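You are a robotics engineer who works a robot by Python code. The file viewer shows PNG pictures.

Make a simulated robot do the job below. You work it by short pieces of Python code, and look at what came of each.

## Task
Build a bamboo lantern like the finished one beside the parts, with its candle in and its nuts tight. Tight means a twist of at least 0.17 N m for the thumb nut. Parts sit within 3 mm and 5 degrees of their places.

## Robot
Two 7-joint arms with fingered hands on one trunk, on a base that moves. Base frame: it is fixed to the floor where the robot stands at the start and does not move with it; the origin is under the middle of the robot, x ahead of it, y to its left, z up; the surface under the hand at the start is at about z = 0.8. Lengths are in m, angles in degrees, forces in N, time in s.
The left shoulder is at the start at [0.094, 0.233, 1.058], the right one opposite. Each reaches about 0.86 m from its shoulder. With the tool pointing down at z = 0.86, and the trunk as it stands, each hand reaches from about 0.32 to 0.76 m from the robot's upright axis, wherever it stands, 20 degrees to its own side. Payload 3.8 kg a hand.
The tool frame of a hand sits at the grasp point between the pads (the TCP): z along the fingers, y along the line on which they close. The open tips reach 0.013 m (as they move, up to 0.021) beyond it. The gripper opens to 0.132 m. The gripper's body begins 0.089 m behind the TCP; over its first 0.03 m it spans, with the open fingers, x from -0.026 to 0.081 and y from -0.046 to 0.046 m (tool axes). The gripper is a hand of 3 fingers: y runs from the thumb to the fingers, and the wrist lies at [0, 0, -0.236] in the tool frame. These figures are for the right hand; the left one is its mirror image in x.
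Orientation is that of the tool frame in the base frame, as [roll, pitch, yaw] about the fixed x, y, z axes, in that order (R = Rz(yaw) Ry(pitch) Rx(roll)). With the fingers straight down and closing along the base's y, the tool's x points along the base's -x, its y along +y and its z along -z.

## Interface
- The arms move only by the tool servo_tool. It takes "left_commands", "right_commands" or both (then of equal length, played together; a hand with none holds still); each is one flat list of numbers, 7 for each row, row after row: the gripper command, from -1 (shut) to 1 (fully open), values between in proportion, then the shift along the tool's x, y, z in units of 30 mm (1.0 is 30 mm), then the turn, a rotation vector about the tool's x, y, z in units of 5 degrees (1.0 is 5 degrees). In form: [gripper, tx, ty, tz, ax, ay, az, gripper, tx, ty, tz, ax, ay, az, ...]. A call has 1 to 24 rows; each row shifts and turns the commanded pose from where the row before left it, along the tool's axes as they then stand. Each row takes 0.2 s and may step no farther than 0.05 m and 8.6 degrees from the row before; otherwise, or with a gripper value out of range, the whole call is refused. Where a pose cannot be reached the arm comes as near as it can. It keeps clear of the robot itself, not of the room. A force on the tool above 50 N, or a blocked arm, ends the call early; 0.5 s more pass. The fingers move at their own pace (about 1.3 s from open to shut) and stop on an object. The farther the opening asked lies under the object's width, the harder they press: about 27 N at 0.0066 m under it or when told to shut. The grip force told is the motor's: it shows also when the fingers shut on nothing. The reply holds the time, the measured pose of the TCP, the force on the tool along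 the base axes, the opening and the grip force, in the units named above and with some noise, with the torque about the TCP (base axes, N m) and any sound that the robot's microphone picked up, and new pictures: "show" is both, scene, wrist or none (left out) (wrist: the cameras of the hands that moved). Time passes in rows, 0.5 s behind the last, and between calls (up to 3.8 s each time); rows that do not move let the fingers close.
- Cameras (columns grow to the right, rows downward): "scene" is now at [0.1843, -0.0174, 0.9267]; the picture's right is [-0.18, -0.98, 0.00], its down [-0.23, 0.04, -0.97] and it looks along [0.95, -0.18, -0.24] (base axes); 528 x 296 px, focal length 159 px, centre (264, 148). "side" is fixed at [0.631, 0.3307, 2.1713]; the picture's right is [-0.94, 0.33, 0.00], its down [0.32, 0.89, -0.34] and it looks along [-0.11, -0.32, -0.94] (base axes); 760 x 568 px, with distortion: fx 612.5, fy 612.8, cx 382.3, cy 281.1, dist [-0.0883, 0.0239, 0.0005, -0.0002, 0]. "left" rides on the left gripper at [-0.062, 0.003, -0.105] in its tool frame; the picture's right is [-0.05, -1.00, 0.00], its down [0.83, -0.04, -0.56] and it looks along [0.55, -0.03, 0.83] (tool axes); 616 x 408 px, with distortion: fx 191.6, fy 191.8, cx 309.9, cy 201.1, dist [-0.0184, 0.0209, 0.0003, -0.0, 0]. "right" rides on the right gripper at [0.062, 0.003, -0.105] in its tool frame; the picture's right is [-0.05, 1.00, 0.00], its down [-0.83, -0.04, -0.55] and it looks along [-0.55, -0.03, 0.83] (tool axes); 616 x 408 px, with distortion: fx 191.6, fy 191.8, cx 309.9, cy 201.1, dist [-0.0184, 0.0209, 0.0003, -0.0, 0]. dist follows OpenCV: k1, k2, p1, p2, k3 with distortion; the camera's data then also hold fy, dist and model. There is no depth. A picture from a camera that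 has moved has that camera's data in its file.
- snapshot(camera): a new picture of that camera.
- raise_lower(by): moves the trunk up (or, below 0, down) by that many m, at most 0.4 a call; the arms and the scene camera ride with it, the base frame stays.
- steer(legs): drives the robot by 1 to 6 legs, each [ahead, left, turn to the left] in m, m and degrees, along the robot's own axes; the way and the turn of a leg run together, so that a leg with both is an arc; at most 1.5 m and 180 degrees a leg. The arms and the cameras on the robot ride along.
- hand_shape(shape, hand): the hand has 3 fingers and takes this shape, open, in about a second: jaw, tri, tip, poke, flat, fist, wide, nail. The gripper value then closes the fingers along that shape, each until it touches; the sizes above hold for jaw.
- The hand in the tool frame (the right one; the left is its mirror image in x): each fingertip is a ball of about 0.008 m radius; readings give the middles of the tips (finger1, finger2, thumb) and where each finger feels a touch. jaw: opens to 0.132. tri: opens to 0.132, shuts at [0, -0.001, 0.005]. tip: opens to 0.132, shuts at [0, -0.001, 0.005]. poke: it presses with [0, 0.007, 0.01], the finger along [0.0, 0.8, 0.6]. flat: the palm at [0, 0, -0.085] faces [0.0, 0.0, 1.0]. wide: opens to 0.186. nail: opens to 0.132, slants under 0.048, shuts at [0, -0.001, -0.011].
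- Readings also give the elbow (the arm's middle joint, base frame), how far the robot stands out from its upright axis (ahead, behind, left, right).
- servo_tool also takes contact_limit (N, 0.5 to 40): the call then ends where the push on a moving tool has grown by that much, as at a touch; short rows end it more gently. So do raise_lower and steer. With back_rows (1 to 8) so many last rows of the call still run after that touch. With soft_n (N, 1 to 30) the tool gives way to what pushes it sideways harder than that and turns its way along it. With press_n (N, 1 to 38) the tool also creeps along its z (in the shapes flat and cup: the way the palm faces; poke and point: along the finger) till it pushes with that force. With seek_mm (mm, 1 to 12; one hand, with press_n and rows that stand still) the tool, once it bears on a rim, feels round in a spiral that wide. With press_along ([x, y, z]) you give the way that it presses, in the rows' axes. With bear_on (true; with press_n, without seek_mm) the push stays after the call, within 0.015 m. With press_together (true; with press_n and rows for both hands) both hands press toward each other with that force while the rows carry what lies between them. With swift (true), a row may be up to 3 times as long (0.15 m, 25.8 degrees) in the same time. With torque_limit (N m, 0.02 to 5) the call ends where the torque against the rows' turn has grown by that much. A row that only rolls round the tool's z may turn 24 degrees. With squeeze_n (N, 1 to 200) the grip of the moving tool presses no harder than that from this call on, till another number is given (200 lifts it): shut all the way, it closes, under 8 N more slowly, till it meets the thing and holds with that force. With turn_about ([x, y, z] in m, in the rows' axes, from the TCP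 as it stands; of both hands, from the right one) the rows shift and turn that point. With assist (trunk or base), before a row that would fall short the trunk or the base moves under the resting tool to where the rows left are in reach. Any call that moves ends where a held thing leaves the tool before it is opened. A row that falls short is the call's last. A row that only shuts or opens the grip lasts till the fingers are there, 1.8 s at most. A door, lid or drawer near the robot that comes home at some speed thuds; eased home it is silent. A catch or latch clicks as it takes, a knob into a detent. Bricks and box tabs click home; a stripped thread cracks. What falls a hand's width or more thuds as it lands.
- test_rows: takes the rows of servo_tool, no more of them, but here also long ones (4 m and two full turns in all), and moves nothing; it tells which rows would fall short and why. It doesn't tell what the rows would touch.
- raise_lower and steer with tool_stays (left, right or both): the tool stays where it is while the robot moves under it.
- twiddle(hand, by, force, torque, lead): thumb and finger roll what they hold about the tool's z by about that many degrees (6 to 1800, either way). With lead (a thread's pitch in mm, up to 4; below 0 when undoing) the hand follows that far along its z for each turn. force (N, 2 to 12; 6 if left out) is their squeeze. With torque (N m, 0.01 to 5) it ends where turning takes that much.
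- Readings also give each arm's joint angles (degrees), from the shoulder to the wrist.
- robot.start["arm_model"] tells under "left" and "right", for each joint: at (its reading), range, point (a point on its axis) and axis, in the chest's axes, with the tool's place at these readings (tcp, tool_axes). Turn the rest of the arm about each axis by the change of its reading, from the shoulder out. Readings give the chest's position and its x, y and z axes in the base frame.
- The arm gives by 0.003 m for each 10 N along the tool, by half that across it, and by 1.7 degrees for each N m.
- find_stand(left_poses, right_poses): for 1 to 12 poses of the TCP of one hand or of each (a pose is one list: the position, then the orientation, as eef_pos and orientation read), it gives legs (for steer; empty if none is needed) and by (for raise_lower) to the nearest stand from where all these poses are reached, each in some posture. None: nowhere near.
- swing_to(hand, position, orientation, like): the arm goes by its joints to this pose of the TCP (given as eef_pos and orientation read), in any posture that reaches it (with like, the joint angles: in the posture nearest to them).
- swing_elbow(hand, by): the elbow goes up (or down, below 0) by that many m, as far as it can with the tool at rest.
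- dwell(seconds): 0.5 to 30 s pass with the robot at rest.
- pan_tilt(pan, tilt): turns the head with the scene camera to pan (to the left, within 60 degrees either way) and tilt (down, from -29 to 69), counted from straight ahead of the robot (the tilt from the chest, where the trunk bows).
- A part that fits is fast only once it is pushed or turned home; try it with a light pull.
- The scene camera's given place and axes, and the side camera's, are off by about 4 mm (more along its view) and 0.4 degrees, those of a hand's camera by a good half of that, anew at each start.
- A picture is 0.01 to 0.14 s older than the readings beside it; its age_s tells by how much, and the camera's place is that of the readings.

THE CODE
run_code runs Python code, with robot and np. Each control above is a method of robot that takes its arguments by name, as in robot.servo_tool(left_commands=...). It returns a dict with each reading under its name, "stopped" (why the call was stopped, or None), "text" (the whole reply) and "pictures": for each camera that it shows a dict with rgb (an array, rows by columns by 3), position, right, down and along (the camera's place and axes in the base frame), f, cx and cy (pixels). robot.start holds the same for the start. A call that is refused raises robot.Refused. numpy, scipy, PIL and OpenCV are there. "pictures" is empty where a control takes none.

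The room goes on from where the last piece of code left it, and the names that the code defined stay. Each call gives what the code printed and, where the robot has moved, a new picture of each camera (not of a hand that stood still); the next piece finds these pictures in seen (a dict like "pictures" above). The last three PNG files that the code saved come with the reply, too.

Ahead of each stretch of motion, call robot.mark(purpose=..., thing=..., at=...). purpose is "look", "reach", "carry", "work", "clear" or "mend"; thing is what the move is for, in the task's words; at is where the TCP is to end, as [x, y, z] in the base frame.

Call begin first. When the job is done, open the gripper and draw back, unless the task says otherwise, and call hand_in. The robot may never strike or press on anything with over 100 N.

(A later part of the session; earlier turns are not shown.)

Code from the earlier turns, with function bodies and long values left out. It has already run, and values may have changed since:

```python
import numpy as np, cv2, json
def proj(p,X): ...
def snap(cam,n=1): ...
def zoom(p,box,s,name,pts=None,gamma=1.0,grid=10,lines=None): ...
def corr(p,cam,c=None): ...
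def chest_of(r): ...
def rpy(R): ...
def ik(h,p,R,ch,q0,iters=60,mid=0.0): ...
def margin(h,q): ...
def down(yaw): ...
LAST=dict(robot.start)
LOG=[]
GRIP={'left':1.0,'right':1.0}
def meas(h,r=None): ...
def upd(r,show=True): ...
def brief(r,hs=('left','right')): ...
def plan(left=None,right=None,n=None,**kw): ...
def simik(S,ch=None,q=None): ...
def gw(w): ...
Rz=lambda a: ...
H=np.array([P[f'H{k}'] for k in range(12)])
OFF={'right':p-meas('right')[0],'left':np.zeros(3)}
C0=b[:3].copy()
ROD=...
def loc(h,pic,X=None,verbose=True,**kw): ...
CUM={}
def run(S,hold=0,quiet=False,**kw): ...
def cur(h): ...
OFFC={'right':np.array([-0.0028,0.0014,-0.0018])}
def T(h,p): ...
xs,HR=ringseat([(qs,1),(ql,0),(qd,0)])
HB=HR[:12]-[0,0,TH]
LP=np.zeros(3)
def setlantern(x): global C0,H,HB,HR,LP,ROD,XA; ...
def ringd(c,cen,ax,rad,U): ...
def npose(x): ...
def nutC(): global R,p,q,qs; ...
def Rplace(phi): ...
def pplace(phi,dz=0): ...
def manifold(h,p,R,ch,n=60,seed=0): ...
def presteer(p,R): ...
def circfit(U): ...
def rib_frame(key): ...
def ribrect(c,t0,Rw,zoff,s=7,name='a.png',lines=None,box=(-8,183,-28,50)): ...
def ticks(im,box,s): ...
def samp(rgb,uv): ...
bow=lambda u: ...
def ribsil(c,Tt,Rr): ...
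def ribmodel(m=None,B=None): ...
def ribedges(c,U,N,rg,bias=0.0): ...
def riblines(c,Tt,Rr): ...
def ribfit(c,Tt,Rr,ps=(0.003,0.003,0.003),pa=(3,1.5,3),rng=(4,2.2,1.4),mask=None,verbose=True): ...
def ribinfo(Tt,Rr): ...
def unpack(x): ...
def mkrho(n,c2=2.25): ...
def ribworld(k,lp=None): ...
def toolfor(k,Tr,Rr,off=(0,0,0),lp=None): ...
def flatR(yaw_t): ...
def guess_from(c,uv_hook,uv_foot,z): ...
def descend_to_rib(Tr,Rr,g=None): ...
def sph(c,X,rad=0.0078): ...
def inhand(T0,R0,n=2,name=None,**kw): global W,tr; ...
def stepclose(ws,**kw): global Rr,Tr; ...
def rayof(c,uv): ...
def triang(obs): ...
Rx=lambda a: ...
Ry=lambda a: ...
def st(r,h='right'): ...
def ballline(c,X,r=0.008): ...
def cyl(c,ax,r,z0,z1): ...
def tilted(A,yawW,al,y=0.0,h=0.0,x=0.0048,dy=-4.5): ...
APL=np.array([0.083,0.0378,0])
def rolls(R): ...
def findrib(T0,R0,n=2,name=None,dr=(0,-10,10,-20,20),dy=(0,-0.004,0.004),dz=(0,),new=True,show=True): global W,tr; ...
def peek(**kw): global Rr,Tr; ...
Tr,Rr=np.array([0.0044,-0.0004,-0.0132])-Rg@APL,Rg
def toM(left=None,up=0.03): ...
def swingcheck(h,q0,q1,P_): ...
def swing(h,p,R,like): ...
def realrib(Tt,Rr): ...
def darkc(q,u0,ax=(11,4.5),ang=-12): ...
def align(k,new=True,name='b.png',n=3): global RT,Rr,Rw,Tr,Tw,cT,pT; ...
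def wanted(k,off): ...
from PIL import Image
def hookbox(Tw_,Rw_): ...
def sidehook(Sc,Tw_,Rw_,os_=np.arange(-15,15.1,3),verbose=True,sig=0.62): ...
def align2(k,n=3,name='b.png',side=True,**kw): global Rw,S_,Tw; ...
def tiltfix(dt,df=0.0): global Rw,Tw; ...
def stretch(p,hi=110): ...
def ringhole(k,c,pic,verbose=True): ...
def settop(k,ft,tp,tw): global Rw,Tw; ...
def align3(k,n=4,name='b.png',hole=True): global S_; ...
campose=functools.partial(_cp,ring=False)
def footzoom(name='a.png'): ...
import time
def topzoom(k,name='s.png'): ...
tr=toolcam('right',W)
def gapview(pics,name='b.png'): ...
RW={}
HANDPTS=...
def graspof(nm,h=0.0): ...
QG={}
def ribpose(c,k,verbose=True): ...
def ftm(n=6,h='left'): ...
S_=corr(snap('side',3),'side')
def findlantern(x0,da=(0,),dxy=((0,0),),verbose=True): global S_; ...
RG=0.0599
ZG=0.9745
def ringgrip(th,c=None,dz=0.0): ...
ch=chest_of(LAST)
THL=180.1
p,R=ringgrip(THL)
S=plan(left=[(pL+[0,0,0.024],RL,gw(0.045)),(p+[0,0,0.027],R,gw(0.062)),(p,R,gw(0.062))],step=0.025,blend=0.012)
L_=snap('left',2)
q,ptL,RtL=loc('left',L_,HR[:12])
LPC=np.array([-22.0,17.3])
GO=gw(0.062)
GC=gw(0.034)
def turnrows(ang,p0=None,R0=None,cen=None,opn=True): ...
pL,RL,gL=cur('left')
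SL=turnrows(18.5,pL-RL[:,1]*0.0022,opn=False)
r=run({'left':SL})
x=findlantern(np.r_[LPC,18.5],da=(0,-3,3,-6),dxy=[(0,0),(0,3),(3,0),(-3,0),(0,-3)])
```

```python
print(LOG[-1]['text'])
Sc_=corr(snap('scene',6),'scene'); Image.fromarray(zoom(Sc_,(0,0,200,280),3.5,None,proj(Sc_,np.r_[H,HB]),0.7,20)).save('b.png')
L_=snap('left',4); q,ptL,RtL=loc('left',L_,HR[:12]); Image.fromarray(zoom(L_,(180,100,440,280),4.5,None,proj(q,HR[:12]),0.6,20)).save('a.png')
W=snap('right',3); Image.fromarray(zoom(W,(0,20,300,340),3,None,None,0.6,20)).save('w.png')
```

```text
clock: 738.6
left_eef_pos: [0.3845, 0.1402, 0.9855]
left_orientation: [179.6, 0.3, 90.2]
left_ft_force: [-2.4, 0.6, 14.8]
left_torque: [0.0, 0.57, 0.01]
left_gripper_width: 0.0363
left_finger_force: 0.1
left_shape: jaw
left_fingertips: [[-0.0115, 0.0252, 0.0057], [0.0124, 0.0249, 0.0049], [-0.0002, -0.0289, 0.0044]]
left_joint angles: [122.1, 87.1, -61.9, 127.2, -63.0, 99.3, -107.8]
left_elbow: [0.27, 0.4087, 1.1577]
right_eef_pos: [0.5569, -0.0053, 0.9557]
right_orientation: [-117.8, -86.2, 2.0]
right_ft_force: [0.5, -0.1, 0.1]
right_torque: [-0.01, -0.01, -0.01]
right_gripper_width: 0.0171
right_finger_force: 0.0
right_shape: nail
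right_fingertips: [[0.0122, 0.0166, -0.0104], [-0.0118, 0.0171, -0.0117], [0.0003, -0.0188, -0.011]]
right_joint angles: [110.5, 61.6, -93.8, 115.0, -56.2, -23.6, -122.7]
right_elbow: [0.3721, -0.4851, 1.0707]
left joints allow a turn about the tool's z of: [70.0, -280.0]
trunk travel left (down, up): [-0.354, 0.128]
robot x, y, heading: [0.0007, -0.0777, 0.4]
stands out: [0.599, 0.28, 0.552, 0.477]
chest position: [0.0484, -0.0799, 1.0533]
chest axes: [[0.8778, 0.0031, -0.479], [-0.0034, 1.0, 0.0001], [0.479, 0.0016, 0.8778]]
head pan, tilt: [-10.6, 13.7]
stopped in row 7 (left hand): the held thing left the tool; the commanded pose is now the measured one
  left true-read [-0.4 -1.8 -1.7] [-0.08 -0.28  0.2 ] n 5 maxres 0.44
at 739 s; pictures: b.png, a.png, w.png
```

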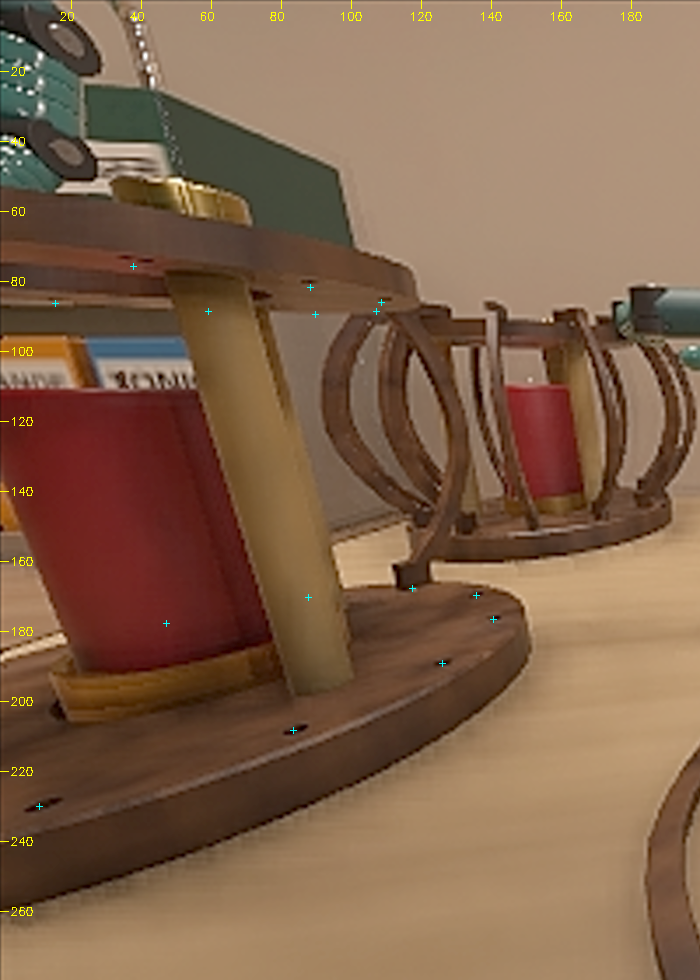

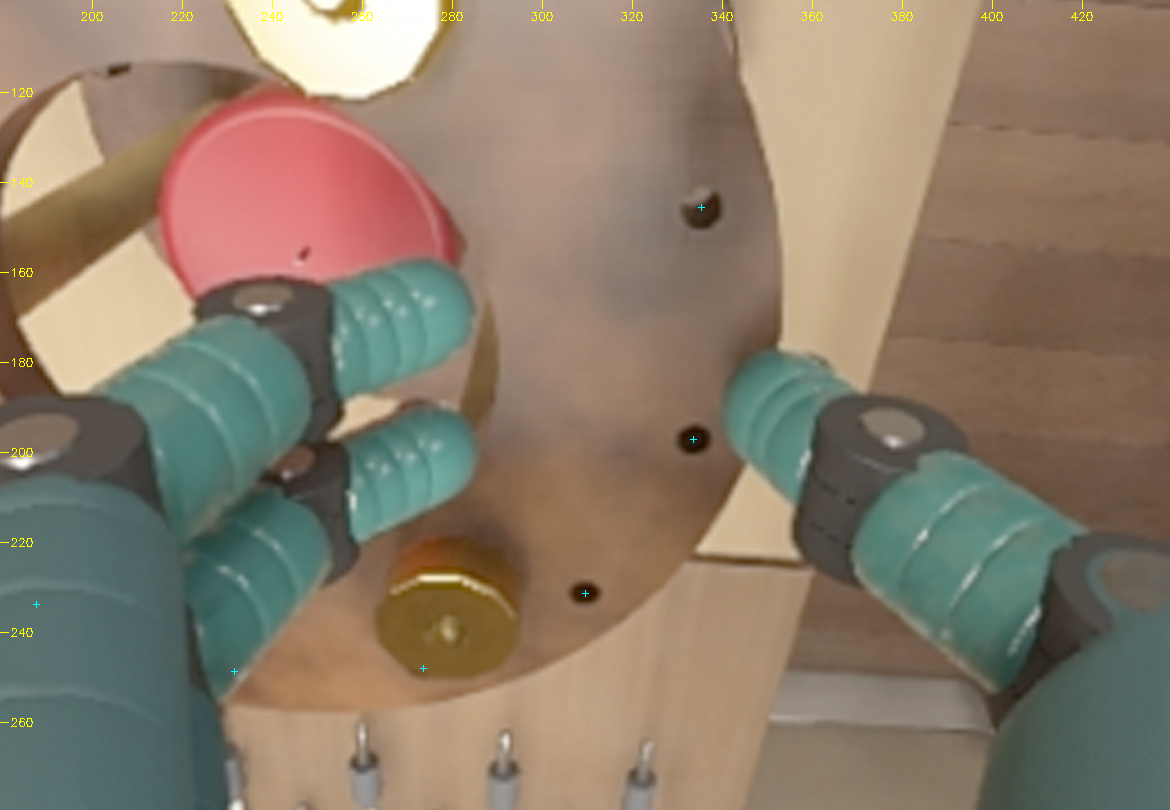

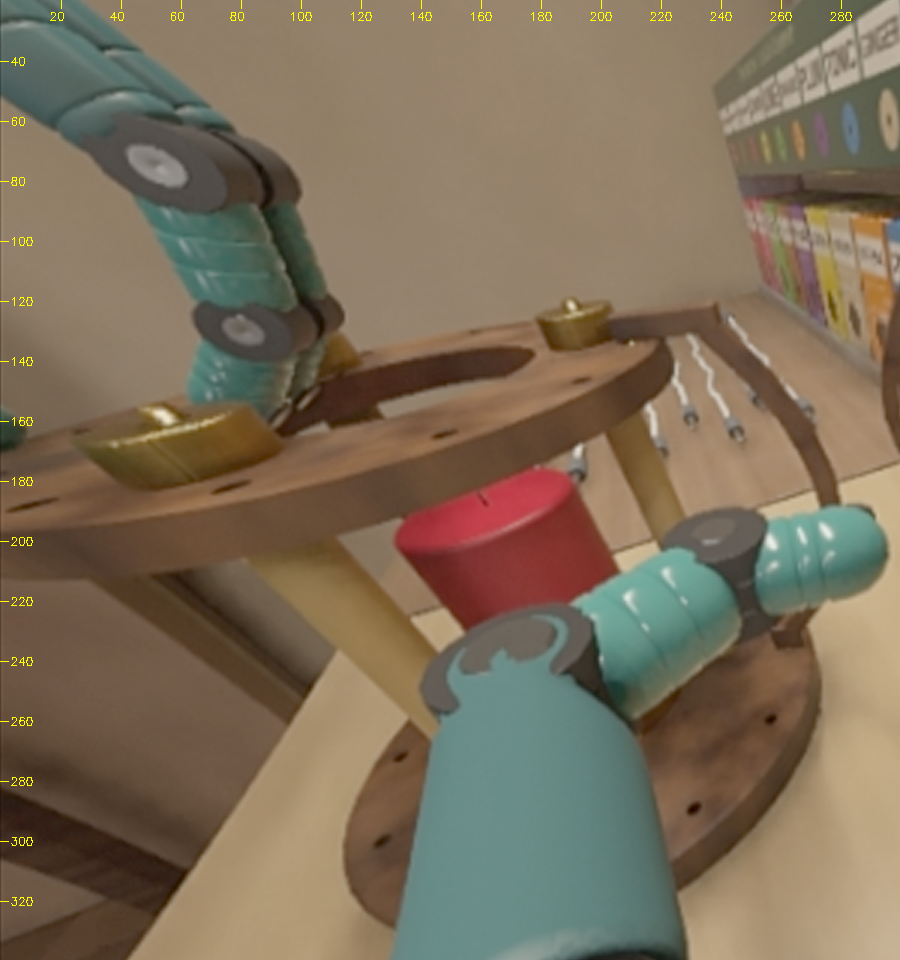

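```python
t0=time.time(); r=upd(robot.dwell(seconds=0.5),False); print('wall',time.time()-t0); brief(r,['left'])
CUM.pop('left',None); GRIP['left']=GC; pL,RL,gL=cur('left'); print(pL,rpy(RL))
robot.mark(purpose='mend',thing='lantern',at=[float(x) for x in pL+[0,0,0.008]])
t0=time.time(); r=run({'left':[(pL+[0,0,0.004],RL,gw(0.045)),(pL+[0,0,0.007],RL,gw(0.055))]}); print('wall',time.time()-t0)
x=findlantern(LP); setlantern(x); ribpose(S_,11)
W=snap('right',3); Image.fromarray(zoom(W,(150,100,300,260),6,None,None,0.6,20)).save('w.png')
for r in LOG[-75:-35]:
    if 'left_ft_force' in r: print(r['clock'],r['left_ft_force'],r['left_torque'],r['left_gripper_width'],r.get('left_mean force'),r.get('left_touch'))
```

```text
wall 1.4255242347717285
t 739.1 stopped: None
  left [0.3845, 0.1403, 0.985] [179.7, 0.3, 90.2] F [-1.2, 0.1, 4.3] T [-0.01, 0.02, -0.02] w 0.036 g 0.1 q [122.0, 87.1, -62.0, 127.1, -63.1, 99.3, -107.9]
  | left_mean force: [-2.11, 0.76, 9.65]
  | right_mean force: [-0.23, 0.33, 0.14]
[0.3861 0.1406 0.9812] [179.1816   0.3682  90.3043]
t 740.0 stopped: None
  left [0.3868, 0.1393, 0.9876] [179.2, 0.3, 90.2] F [0.2, 1.3, 0.5] T [0.02, -0.04, -0.02] w 0.054 g 0.1 q [122.2, 87.0, -61.7, 127.0, -63.1, 99.5, -107.8]
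  | left joints allow a turn about the tool's z of: [70.0, -280.0]
wall 1.9740288257598877
lantern [-27.48  24.11   4.43] n 15 good 12.7 med 0.34
  rib 11 apex off [-0.   1.   0.7] twist [-0.2  1.1 -0.3] (np.int64(59), np.float64(0.21119489276432082))
654.0 [0.8, 1.0, 1.4] [-0.02, -0.02, 0.01] 0.0353 None None
657.3 [0.1, 0.1, 1.2] [-0.05, 0.01, 0.02] 0.0353 [-0.08, 0.09, 0.49] None
658.0 [-0.3, 1.0, 0.2] [-0.01, -0.03, 0.01] 0.0353 [-0.03, 0.31, 0.42] None
658.9 [0.6, -0.2, 0.9] [0.01, 0.01, -0.03] 0.0353 None None
660.8 [0.2, 0.5, 0.8] [-0.01, -0.05, 0.0] 0.0353 [-0.11, 0.23, 0.75] None
663.0 [-0.2, -0.4, 0.6] [0.01, 0.01, 0.02] 0.0353 None None
666.0 [0.3, -0.2, 0.5] [0.02, -0.01, -0.01] 0.0353 [0.03, 0.15, 0.26] None
666.6 [0.6, 1.1, 1.0] [0.0, -0.01, 0.02] 0.0353 [0.11, 0.15, 0.2] None
667.2 [-0.8, 0.8, 2.9] [-0.14, -0.08, -0.02] 0.04 [-0.18, 0.13, 1.38] None
667.7 [-0.2, 0.2, 0.9] [-0.03, 0.02, -0.01] 0.0405 [-0.55, 0.55, 2.01] None
668.2 [-0.1, 0.5, 4.2] [-0.14, -0.13, 0.0] 0.0405 [-0.14, -0.16, 2.72] None
668.8 [0.0, 0.5, 0.2] [-0.02, -0.07, 0.0] 0.0405 [-0.49, 0.43, 2.69] None
670.0 [-0.8, 0.2, 3.2] [-0.1, -0.12, 0.01] 0.0405 [-0.76, 0.08, 2.62] None
670.5 [0.0, -0.6, 1.2] [-0.02, -0.04, -0.02] 0.0405 [-1.05, 0.47, 3.04] None
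671.0 [-0.8, 0.7, 4.4] [-0.14, -0.11, 0.0] 0.0405 [-0.83, 0.2, 2.74] None
671.5 [-0.6, -0.4, 1.5] [-0.03, -0.04, 0.0] 0.0405 [-0.62, -0.13, 3.16] None
672.0 [-1.1, 1.0, 4.1] [-0.1, -0.12, -0.01] 0.0405 [-0.38, 0.12, 3.06] None
672.6 [-1.1, 0.9, 1.7] [-0.04, -0.06, 0.02] 0.0405 [-0.19, 0.17, 2.55] None
673.1 [-1.0, -0.3, 4.1] [-0.13, -0.13, -0.01] 0.0405 [-0.25, 0.27, 3.06] None
673.6 [-0.9, 0.9, 1.4] [-0.03, 0.02, 0.02] 0.0405 [-0.61, 0.32, 2.51] None
674.2 [-0.9, -0.3, 2.0] [-0.01, -0.02, 0.04] 0.0405 [-0.35, 0.13, 2.58] None
674.8 [-0.9, 0.9, 1.6] [-0.03, 0.0, -0.01] 0.0405 [-0.43, 0.3, 2.7] None
675.4 [-0.7, 0.2, 1.7] [-0.02, -0.03, -0.01] 0.0405 [-0.45, 0.09, 2.74] None
676.0 [0.0, 0.1, 0.9] [-0.05, -0.01, -0.05] 0.0405 [-0.5, 0.01, 2.64] None
676.7 [-0.6, 0.0, 1.1] [0.03, -0.01, 0.02] 0.0405 [-0.45, 0.17, 2.82] None
677.4 [0.1, 0.3, 0.4] [-0.03, 0.0, 0.0] 0.0405 [-0.76, 0.57, 2.78] None
678.1 [-0.4, -0.3, 1.1] [-0.01, -0.05, -0.01] 0.0405 [-0.7, 0.22, 2.69] None
678.7 [0.1, 0.9, 1.8] [-0.02, -0.04, 0.01] 0.0405 [-0.07, 0.35, 2.81] None
679.3 [-0.1, 0.3, 1.8] [-0.02, -0.02, 0.01] 0.0405 [-0.89, 0.1, 2.41] None
679.9 [0.1, 0.0, 1.8] [-0.02, -0.06, -0.02] 0.0405 [-0.34, 0.46, 2.92] None
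680.5 [-0.4, -0.5, 1.3] [-0.01, -0.04, 0.02] 0.0405 [-0.4, 0.02, 2.72] None
681.0 [-0.3, 1.3, 3.8] [-0.12, -0.13, -0.04] 0.0405 [-0.85, 0.43, 2.43] None
681.5 [-0.4, 0.3, 1.5] [-0.04, -0.01, 0.08] 0.0405 [-0.9, -0.16, 2.78] None
682.0 [-1.2, 0.0, 4.7] [-0.1, -0.11, -0.03] 0.0405 [-0.42, 0.61, 2.63] None
683.0 [-1.4, 0.4, 4.9] [-0.16, -0.15, -0.01] 0.0405 [-0.5, 0.18, 2.84] None
684.0 [0.1, 0.2, 5.1] [-0.12, -0.12, -0.02] 0.0405 [-0.73, 0.41, 2.83] None
684.8 [-1.3, -0.4, 0.7] [-0.01, -0.04, 0.02] 0.0405 None None
685.3 [0.1, 0.1, 4.2] [-0.1, -0.13, 0.01] 0.0405 [-0.62, 0.18, 2.62] None
685.8 [0.2, 0.6, 1.4] [-0.01, -0.06, 0.0] 0.0405 [-0.19, 0.18, 2.26] None
686.3 [-1.3, -0.1, 3.5] [-0.08, -0.12, 0.0] 0.0405 [-0.76, 0.45, 2.64] None
at 740 s; pictures: scene, left, side, w.png
```

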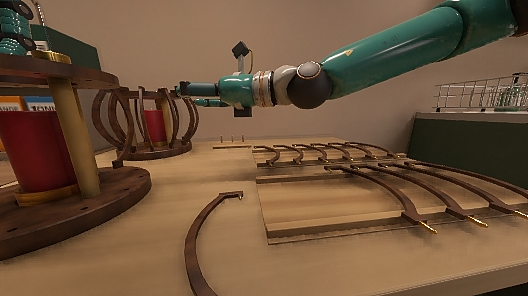

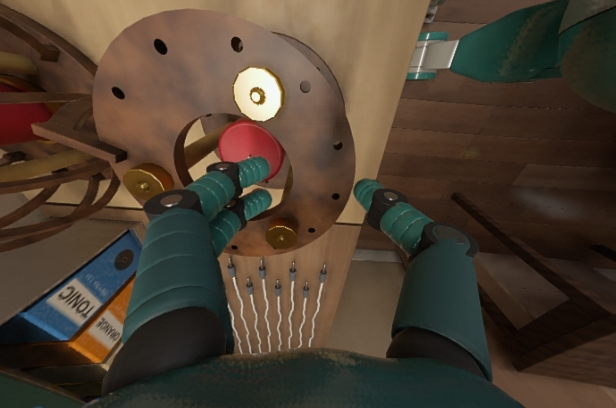

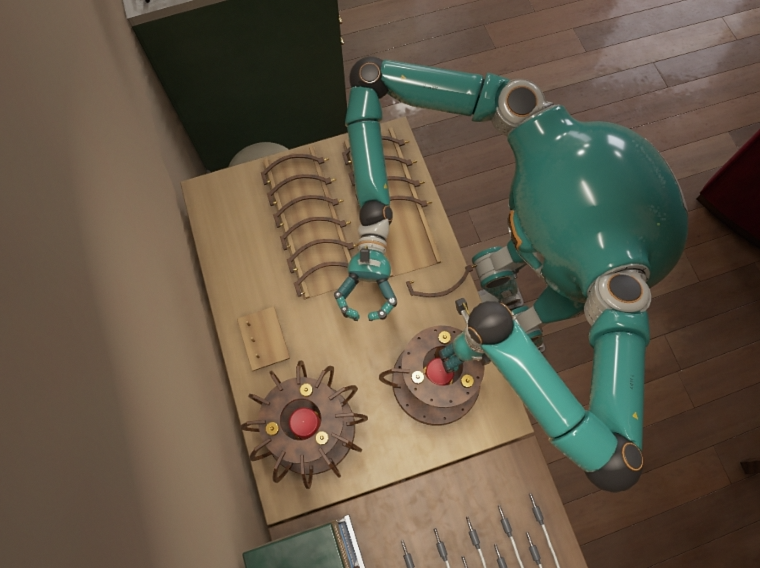

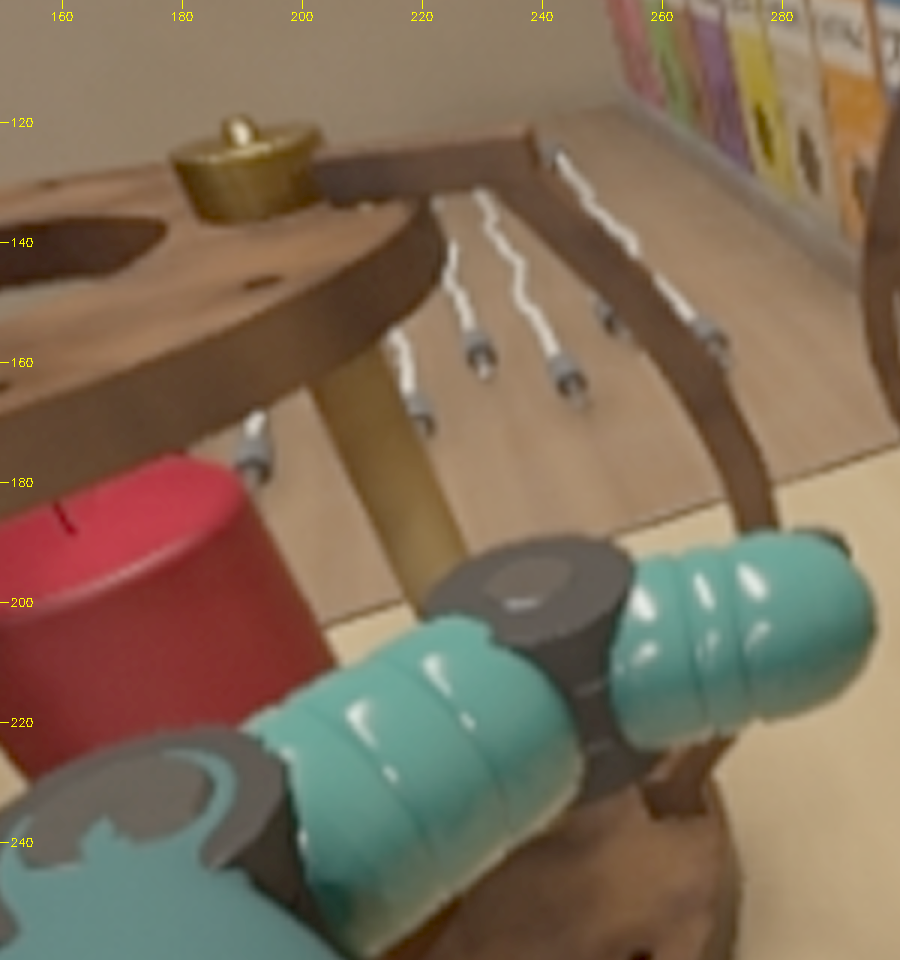

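```python
W=snap('right',6); cT,pT,RT=campose(10)
print({k:(np.linalg.norm((v-C0)[:2]).round(4),np.degrees(np.arctan2(*(v-C0)[1::-1])).round(1),v[2].round(4)) for k,v in ROD.items()})
a=np.radians(np.arange(0,361,15)); circ=lambda c,r,z:np.c_[c[0]+r*np.cos(a),c[1]+r*np.sin(a),np.full(len(a),z)]
q,_,_=loc('right',W,np.r_[HR[:12],H])
Ls=[proj(q,circ(v,0.012,0.9738+h)) for v in ROD.values() for h in (0,0.010)]
Image.fromarray(zoom(W,(10,110,230,200),6.5,None,proj(q,HR[:12]),0.7,20,Ls)).save('w.png')
L_=snap('left',4); ql,ptL,RtL=loc('left',L_,HR[:12])
Image.fromarray(zoom(L_,(100,50,320,270),4.5,None,proj(ql,HR[:12]),0.7,20,[proj(ql,circ(v,0.012,0.9738+h)) for v in ROD.values() for h in (0,0.010)])).save('a.png')
```

```text
true-read [-0.6  0.6 -0. ] [-0.02 -0.01 -0.2 ] ['5', '6', '9', '10'] [0.28 0.35 0.26 0.24]
{'A': (np.float64(0.056), np.float64(5.6), np.float64(0.9893)), 'B': (np.float64(0.056), np.float64(125.6), np.float64(0.9893)), 'C': (np.float64(0.056), np.float64(-114.4), np.float64(0.9893))}
  right true-read [-2.8 -5.1  0.2] [ 1.52 -1.02 -0.38] n 3 maxres 0.43
  left true-read [-1.4 -0.9 -1.9] [-0.13 -0.16  0.21] n 6 maxres 0.22
at 740 s; pictures: w.png, a.png
```

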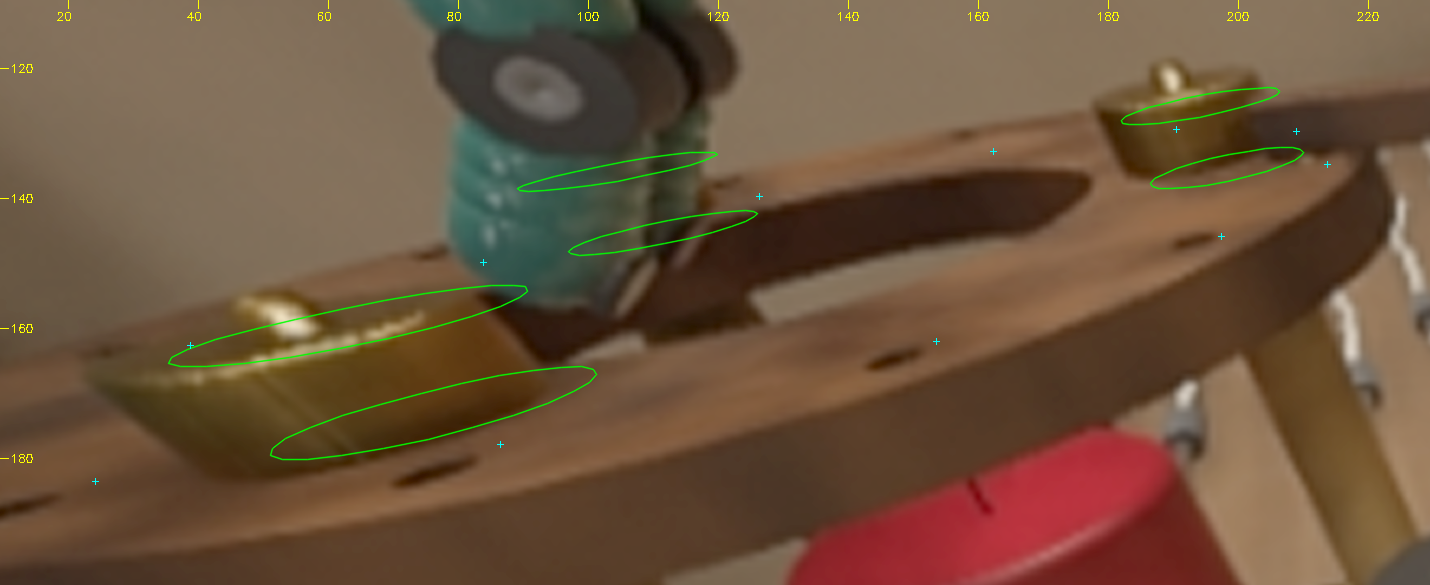

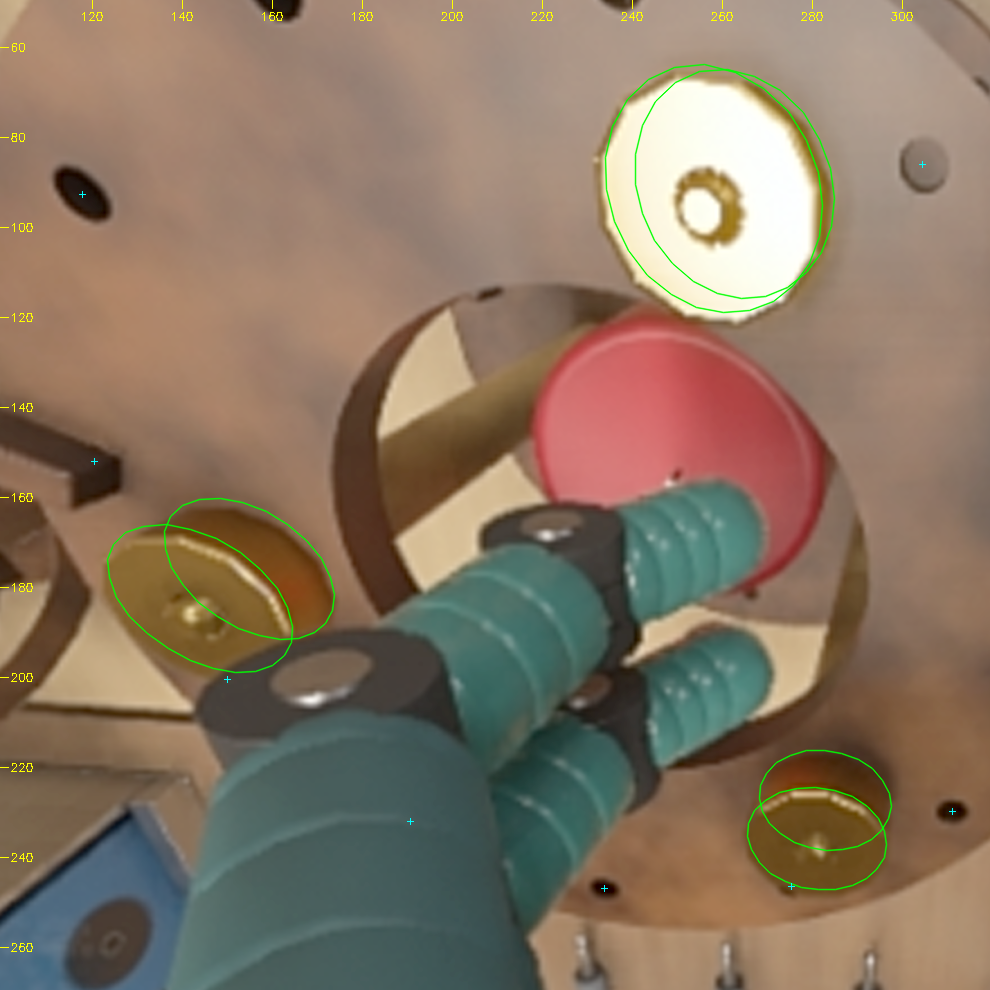

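```python
GS=gw(0.068); ZS=0.9915; DL=np.array([0.0007,0.0,-0.0012])
def stir(th,c=None,dz=0.0):
    """left pose (commanded) with the thumb on the nut at azimuth th and a finger on the nut 120 degrees before it"""
    c=C0 if c is None else c; d=Rz(th-120)@np.array([0.0114,0.0169,0])
    return T('left',np.r_[c[:2],ZS+dz]+d)-DL,down(th-0.7-90)
def nutaz(n): return np.degrees(np.arctan2(*(ROD[n]-C0)[1::-1]))%360-0.6
pL,RL,gL=cur('left'); print('true-cmd',(ptL-pL-OFFC['left'])*1e3)
th=nutaz('C'); p,R=stir(th-7); print(th,p)
robot.mark(purpose='reach',thing='lantern',at=[float(x) for x in p])
S=plan(left=[(pL+[0,0,0.022],RL,GS),(p+[0,0,0.019],R,GS),(p,R,GS)],step=0.025,ang=8,blend=0.008); simik(S)
r=run(S); st(r,'left')
L_=snap('left',3); ql,ptL,RtL=loc('left',L_,HR[:12]); print('true-wanted',((ptL-(p+DL+OFFC['left']))*1e3).round(1))
tips=ptL+np.array(r['left_fingertips'])@RtL.T
for n in 'BC': print(n,[(np.linalg.norm((t-ROD[n])[:2])*1e3).round(1) for t in tips])
print('tip heights',((tips[:,2]-0.9738)*1e3).round(1))
```

```text
true-cmd [ 1.7113 -0.1937 -3.2562]
245.0248860901431 [0.4191 0.1422 0.9919]
  sim left 11 rows; err 0.0 margin 15.1 q [132.  85. -75. 120. -64.  97. -57.] elbow [0.274 0.399 1.177]
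t 742.6 stopped: None
  left [0.4195, 0.1423, 0.993] [179.9, 0.2, 147.5] F [-0.3, 0.5, -0.6] T [0.0, -0.01, 0.01] w 0.0676 g 0.1 q [127.9, 84.5, -68.9, 119.4, -64.3, 100.1, -55.7]
  | left joints allow a turn about the tool's z of: [120.0, -230.0]
742.6 [0.4195, 0.1423, 0.993] w 0.0676 g 0.1 F [-0.3, 0.5, -0.6] [[-11.2, 42.0, 4.3], [11.9, 41.6, 4.7], [-0.2, -43.5, 4.0]] touch None
  left true-read [-0.1 -1.1 -1.2] [0.07 0.03 0.15] n 7 maxres 0.3
true-wanted [2.1 1.  0.3]
B [np.float64(48.1), np.float64(26.7), np.float64(79.7)]
C [np.float64(91.4), np.float64(97.2), np.float64(25.1)]
tip heights [13.8 13.4 13.9]
at 743 s; pictures: scene, left, side
```

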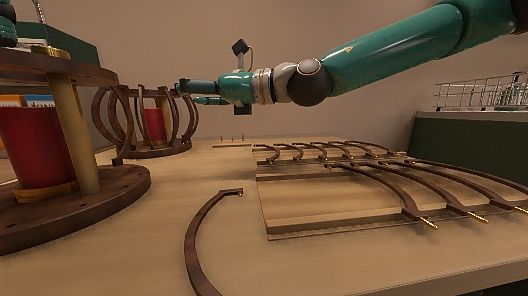

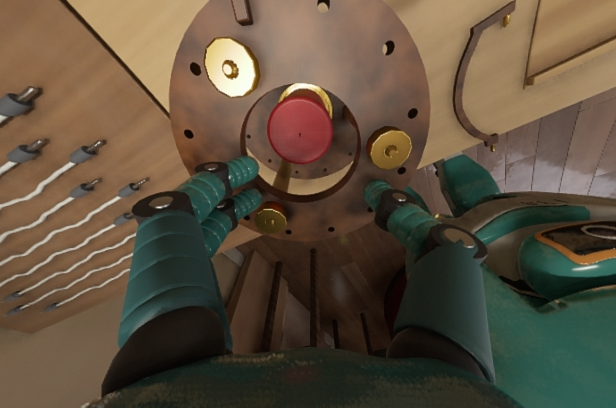

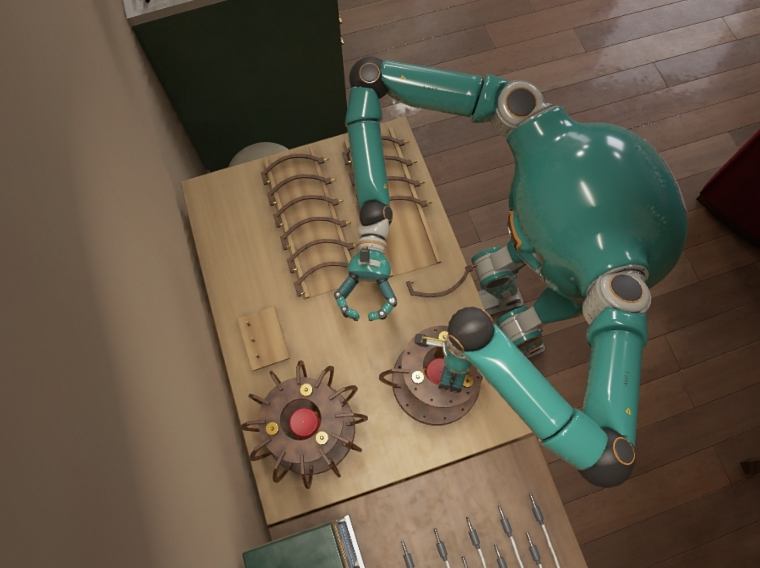

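```python
def stirrows(ang,share=0.6,back=0.0,step=6.5):
    """left rows: take up the gap to the nuts and turn the lantern to the angle ang"""
    pL,RL,gL=cur('left'); th0=rpy(RL)[2]+90.7; n=min('ABC',key=lambda n:abs((nutaz(n)-th0+180)%360-180)); th1=th0+(nutaz(n)-th0+180)%360-180
    th2=th1+ang-LP[2]+stirrows.lead; d=np.r_[share*(LPC-LP[:2])*1e-3,0]; d*=min(1,0.006/max(np.linalg.norm(d),1e-9))
    N=int(np.ceil((th2-th0)/step))+1; w=np.ones(N); w[0]=0.5; w[-1]=0.45; ths=th0+(th2-th0)*np.cumsum(w)/w.sum(); e0=pL-stir(th0)[0]; S=[]
    for t in ths:
        f=np.clip((t-th1)/(th2-th1),0,1); p,R=stir(t,C0+d*f); S.append((p+e0*max(0,1-(t-th0)/5),R,GS))
    if back: S+=[S[-1],stir(th2-back/2,C0+d)+(GS,),stir(th2-back,C0+d)+(GS,)]
    return S
stirrows.lead=0.0
DL=DL+[0.0015,0.0007,0.0003]
SL=stirrows(18.5,step=5); robot.mark(purpose='work',thing='lantern',at=[float(x) for x in SL[-1][0]])
t0=time.time(); r=run({'left':SL},hold=2); print('wall',time.time()-t0); st(r,'left')
x=findlantern(np.r_[LPC,18.5],da=(0,-3,3,-6,-9,-12),dxy=[(0,0),(-2,3),(-5,7),(3,0),(-3,0),(0,-3)]); setlantern(x); ribpose(S_,11);
```

```text
t 744.7 stopped: None
  left [0.4218, 0.1309, 0.9943] [179.8, 0.2, 167.6] F [-0.5, 0.3, 2.8] T [0.02, 0.05, -0.44] w 0.0686 g 0.0 q [129.1, 82.6, -69.9, 118.7, -64.3, 99.7, -34.4]
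  | left_mean force: [-0.48, 0.25, 3.5]
  | left_touch: [-, [0.016, 0.0409, 0.0085], [-0.006, -0.0462, 0.0089]]
  | right_mean force: [-0.24, 0.16, -0.09]
  | left joints allow a turn about the tool's z of: [140.0, -210.0]
wall 2.984347343444824
744.7 [0.4218, 0.1309, 0.9943] w 0.0686 g 0.0 F [-0.5, 0.3, 2.8] [[-11.2, 42.0, 4.3], [11.9, 43.1, 4.7], [-0.2, -43.5, 4.0]] touch [None, [16.0, 40.9, 8.5], [-6.0, -46.2, 8.9]]
lantern [-24.21  19.66  13.42] n 15 good 10.6 med 0.44
  rib 11 apex off [ 0.1  1.1 -1.1] twist [-1.9  1.1 -0.4] (np.int64(67), np.float64(0.13787954462921923))
at 745 s; pictures: scene, left, side
```

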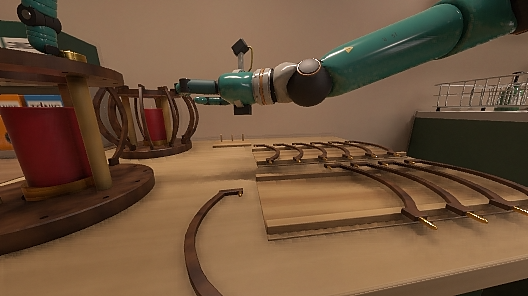

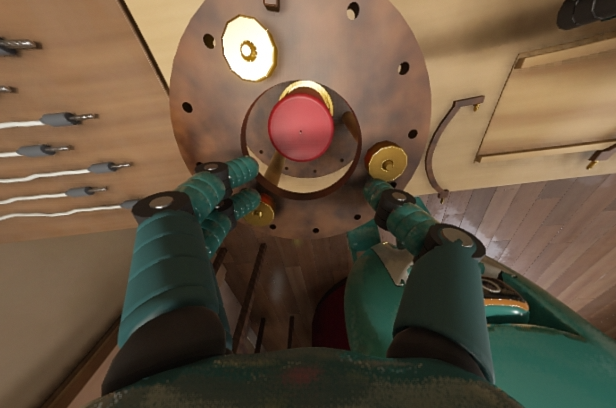

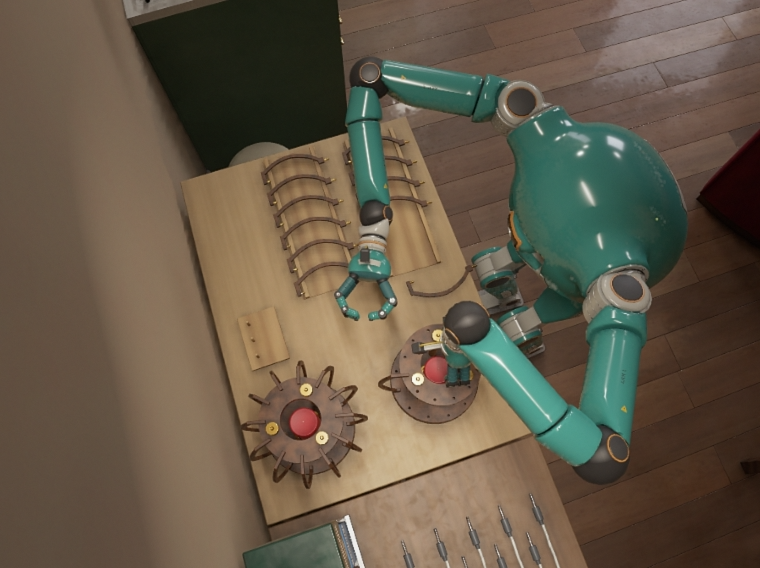

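```python
ZS=0.9905; stirrows.lead=5.0
pL,RL,gL=cur('left'); th0=rpy(RL)[2]+90.7; c=C0.copy()
e0=pL-stir(th0)[0]; e0[2]=0; print(e0)
SL=[(stir(th0+a)[0]+e0,stir(th0+a)[1],GS) for a in (2.5,5,5,1,-3)]
r=run({'left':SL}); st(r,'left')
x=findlantern(LP+[0,0,5],da=(0,-2,2)); setlantern(x)
def graspof(nm,z=0.8052):
    T1,R1=RW[nm]; yaw=np.degrees(np.arctan2(R1[1,0],R1[0,0])); Rn=down(yaw-4.0)@Rx(-2)
    p=T('right',T1+R1@APL)-Rn@np.array([0.0045,-0.0003,-0.014]); p[2]=z; return p,Rn
def hover(nm,h=0.075):
    p,R=graspof(nm); ch=chest_of(LAST); q,e,_=ik('right',p+[0,0,h],R,ch,QG[nm],mid=0.05)
    a=swingcheck('right',np.array(LAST['right_joint angles']),q,HANDPTS); print('  swing',q.round(0),a.min(1)); assert a[0].min()>0.832 and a[1].min()>0.128
    robot.mark(purpose='reach',thing='rib',at=[float(x) for x in p]); r=swing('right',p+[0,0,h],R,q); brief(r,['right']); return r
def lookrib(nm,name='b.png'):
    """the rib on its rack as the hand camera sees it"""
    global Tr,Rr
    pm,Rm=meas('right'); T1,R1=RW[nm]; Tr,Rr=findrib(Rm.T@(T1-pm-OFF['right']),Rm.T@R1,2,name,dr=(0,),dy=(0,-0.003,0.003))
    c=tr['position']; ap=Tr+Rr@APL; cw=pm+Rm@c; aw=pm+Rm@ap; print('  apex by reading',aw.round(4),'yaw %.1f'%np.degrees(np.arctan2(*(Rm@Rr)[1::-1,0])),'side',(T1+R1@APL-OFF['right']).round(4),'cmd-read',((cur('right')[0]-pm)*1e3).round(1)); return aw
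S_=corr(snap('side',4),'side'); NM='N5'; r=hover(NM); aw=lookrib(NM)
```

```text
[0.     0.0004 0.    ]
t 746.2 stopped: None
  left [0.4215, 0.1317, 0.991] [180.0, 0.2, 165.6] F [0.2, -0.5, -0.6] T [-0.01, 0.0, -0.01] w 0.0663 g 0.1 q [128.1, 82.6, -69.1, 118.9, -64.6, 99.8, -36.2]
  | left joints allow a turn about the tool's z of: [140.0, -210.0]
746.2 [0.4215, 0.1317, 0.991] w 0.0663 g 0.1 F [0.2, -0.5, -0.6] [[-11.2, 42.0, 4.3], [12.4, 40.5, 5.7], [-0.2, -43.5, 4.0]] touch None
lantern [-24.33  19.9   18.01] n 14 good 8.7 med 0.32
  swing [ 95. 119. -66. 126. -74.  81. -51.] [0.844 0.145 0.228]
t 749.2 stopped: None
  right [0.3746, -0.4958, 0.8805] [177.9, 0.1, -6.6] F [0.3, 0.1, 0.4] T [-0.03, 0.01, -0.01] w 0.0172 g 0.0 q [94.1, 118.8, -66.5, 126.1, -74.8, 80.8, -51.0]
  n 136 med 0.16 apex [ 4.5  -2.28 63.4 ] roll,pitch,yaw [ 1.84 -0.5  -4.3 ] foot [-81.1 -33.7  61.6]
  apex by reading [ 0.379  -0.4963  0.817 ] yaw -2.3 side [ 0.3789 -0.4943  0.8214] cmd-read [-0.7  0.4 -0.3]
at 749 s; pictures: scene, right, side, b.png
```

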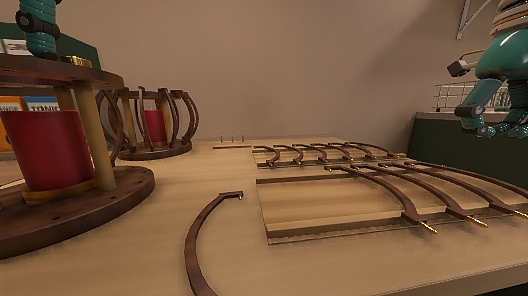

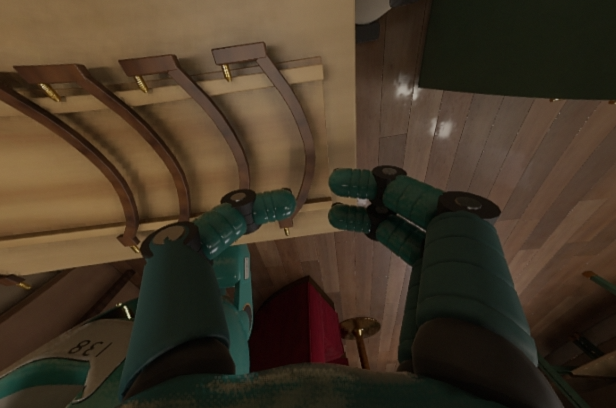

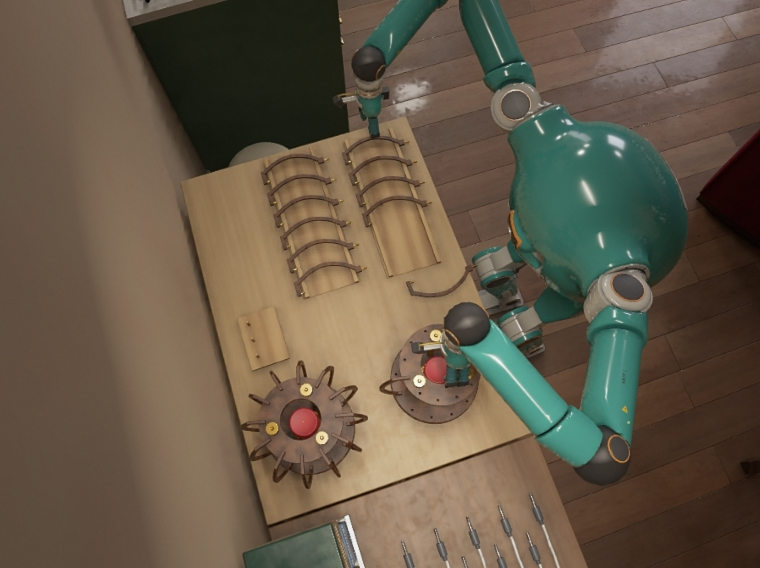

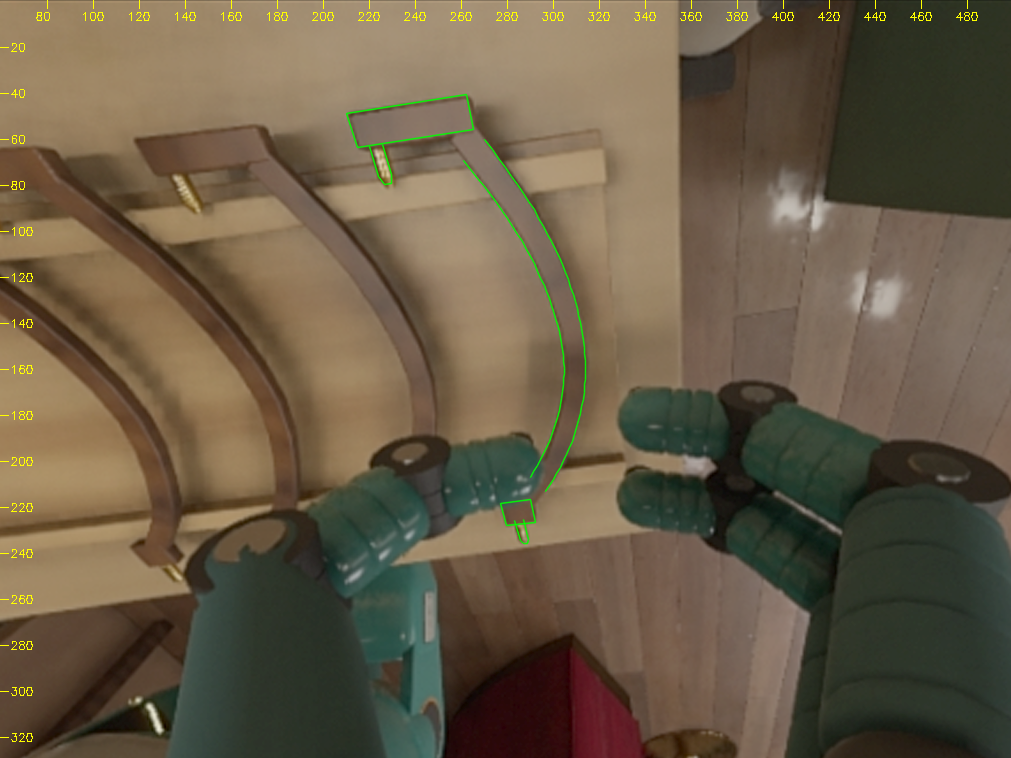

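```python
def descend(aw,z=0.8050):
    pc,Rcm,g=cur('right'); pm,Rm=meas('right'); yaw=np.degrees(np.arctan2(*(Rm@Rr)[1::-1,0])); Rn=down(yaw-4.0)@Rx(-2)
    p=aw-Rn@np.array([0.0045,-0.0003,-0.0135])+0.5*(pc-pm); p[2]=z
    r=run(plan(right=[(p+[0,0,0.03],Rn),(p,Rn)],step=0.022,blend=0.01),quiet=True); st(r)
    global W
    p1,R1=meas('right'); return findrib(R1.T@(pm+Rm@Tr-p1),R1.T@Rm@Rr,2,'b.png',dr=(0,),dy=(0,))
Tr,Rr=descend(aw)
```

```text
750.7 [0.3734, -0.4965, 0.8058] w 0.0172 g 0.0 F [-0.1, 0.7, 0.3] [[12.2, 16.6, -10.4], [-11.8, 17.1, -11.7], [0.3, -18.8, -11.0]] touch None
  n 125 med 0.22 apex [  3.77  -0.1  -11.63] roll,pitch,yaw [ 2.24  0.14 -3.87] foot [-81.6 -32.2 -12.7]
at 751 s; pictures: scene, right, side, b.png
```

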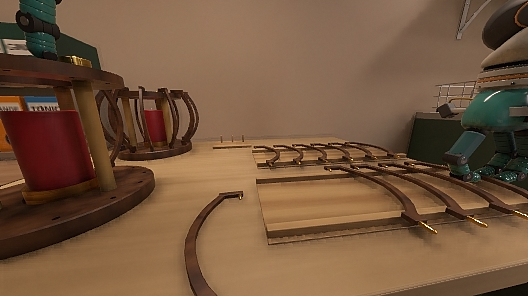

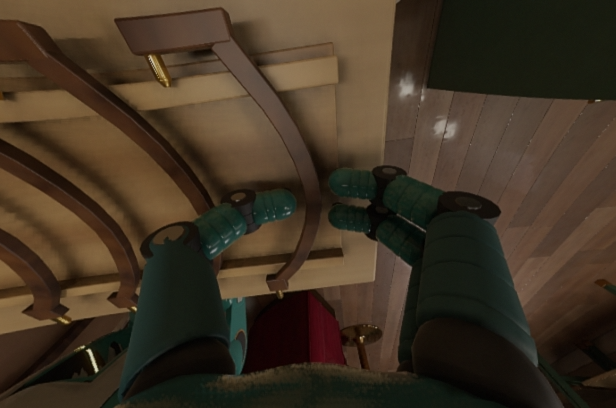

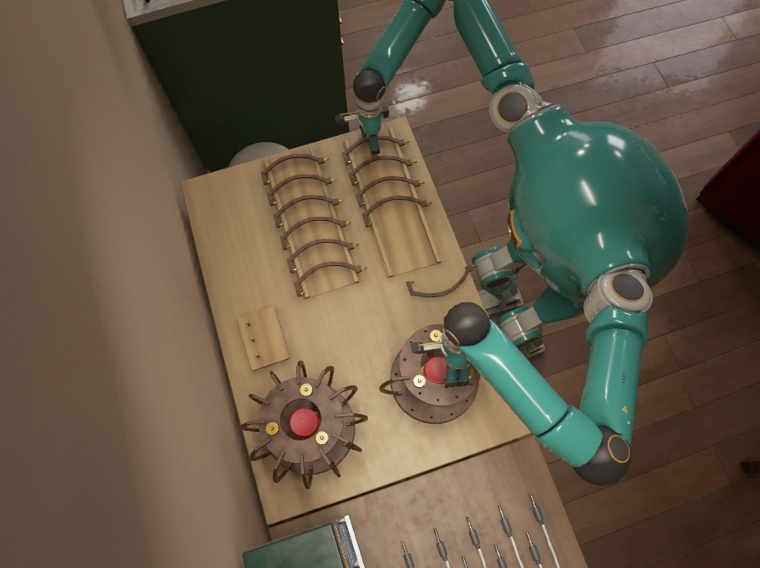

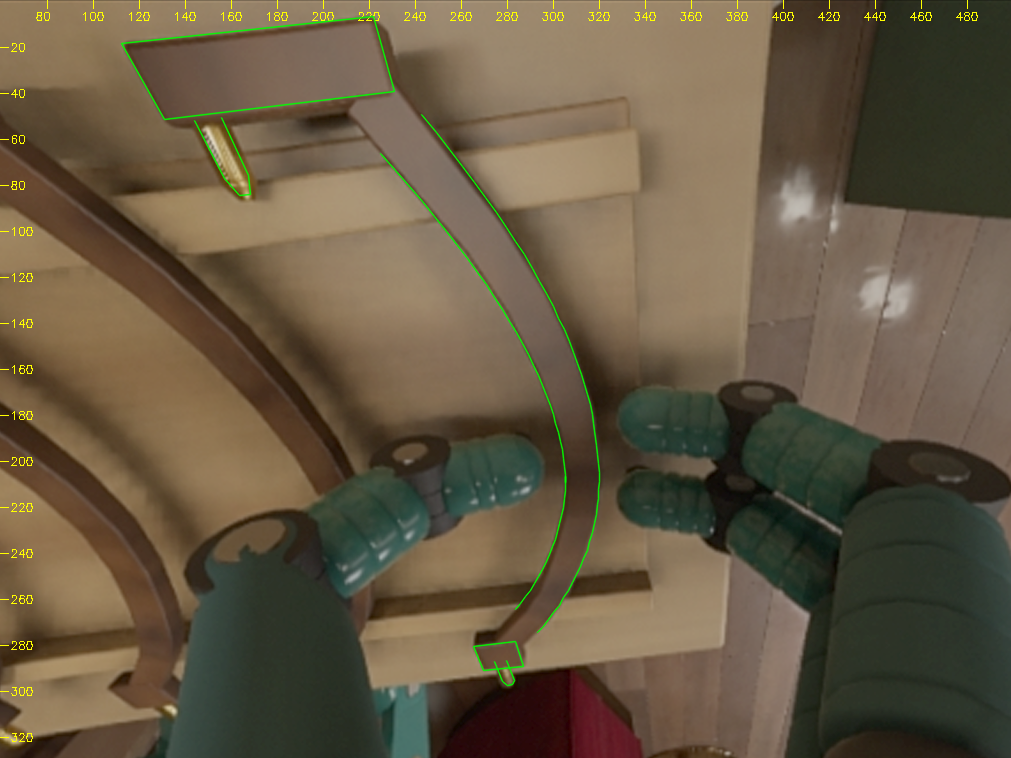

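```python
def closeon(want=(0.0045,-0.0003,-0.0128)):
    pc,Rcm,g=cur('right'); d=Rcm@np.clip(Tr+Rr@APL-np.array(want),-0.003,0.003); d[2]=max(d[2],0.8035-pc[2])
    r=run({'right':[(pc+d*min(1,(i+1)/2),Rcm,gw(w)) for i,w in enumerate((0.014,0.011,0.008,0.005,0.001,0.001,0.001))]},squeeze_n=5,quiet=True); st(r)
    return findrib(Tr,Rr,2,'b.png',dr=(0,-5,5),dy=(0,))
Tr,Rr=closeon()
```

```text
753.3 [0.3736, -0.4972, 0.8046] w 0.0065 g 4.6 F [0.8, -0.2, -0.1] [[12.0, 9.7, -11.0], [-12.1, 11.3, -11.9], [-0.4, -11.2, -13.1]] touch [[10.1, 4.3, -12.2], [-10.6, 4.5, -12.0], [1.3, -4.9, -12.9]]
  n 111 med 0.26 apex [  4.93  -0.61 -12.42] roll,pitch,yaw [ 2.96 -1.84 -4.84] foot [-80.9 -31.1 -16.8]
at 753 s; pictures: scene, right, side, b.png
```

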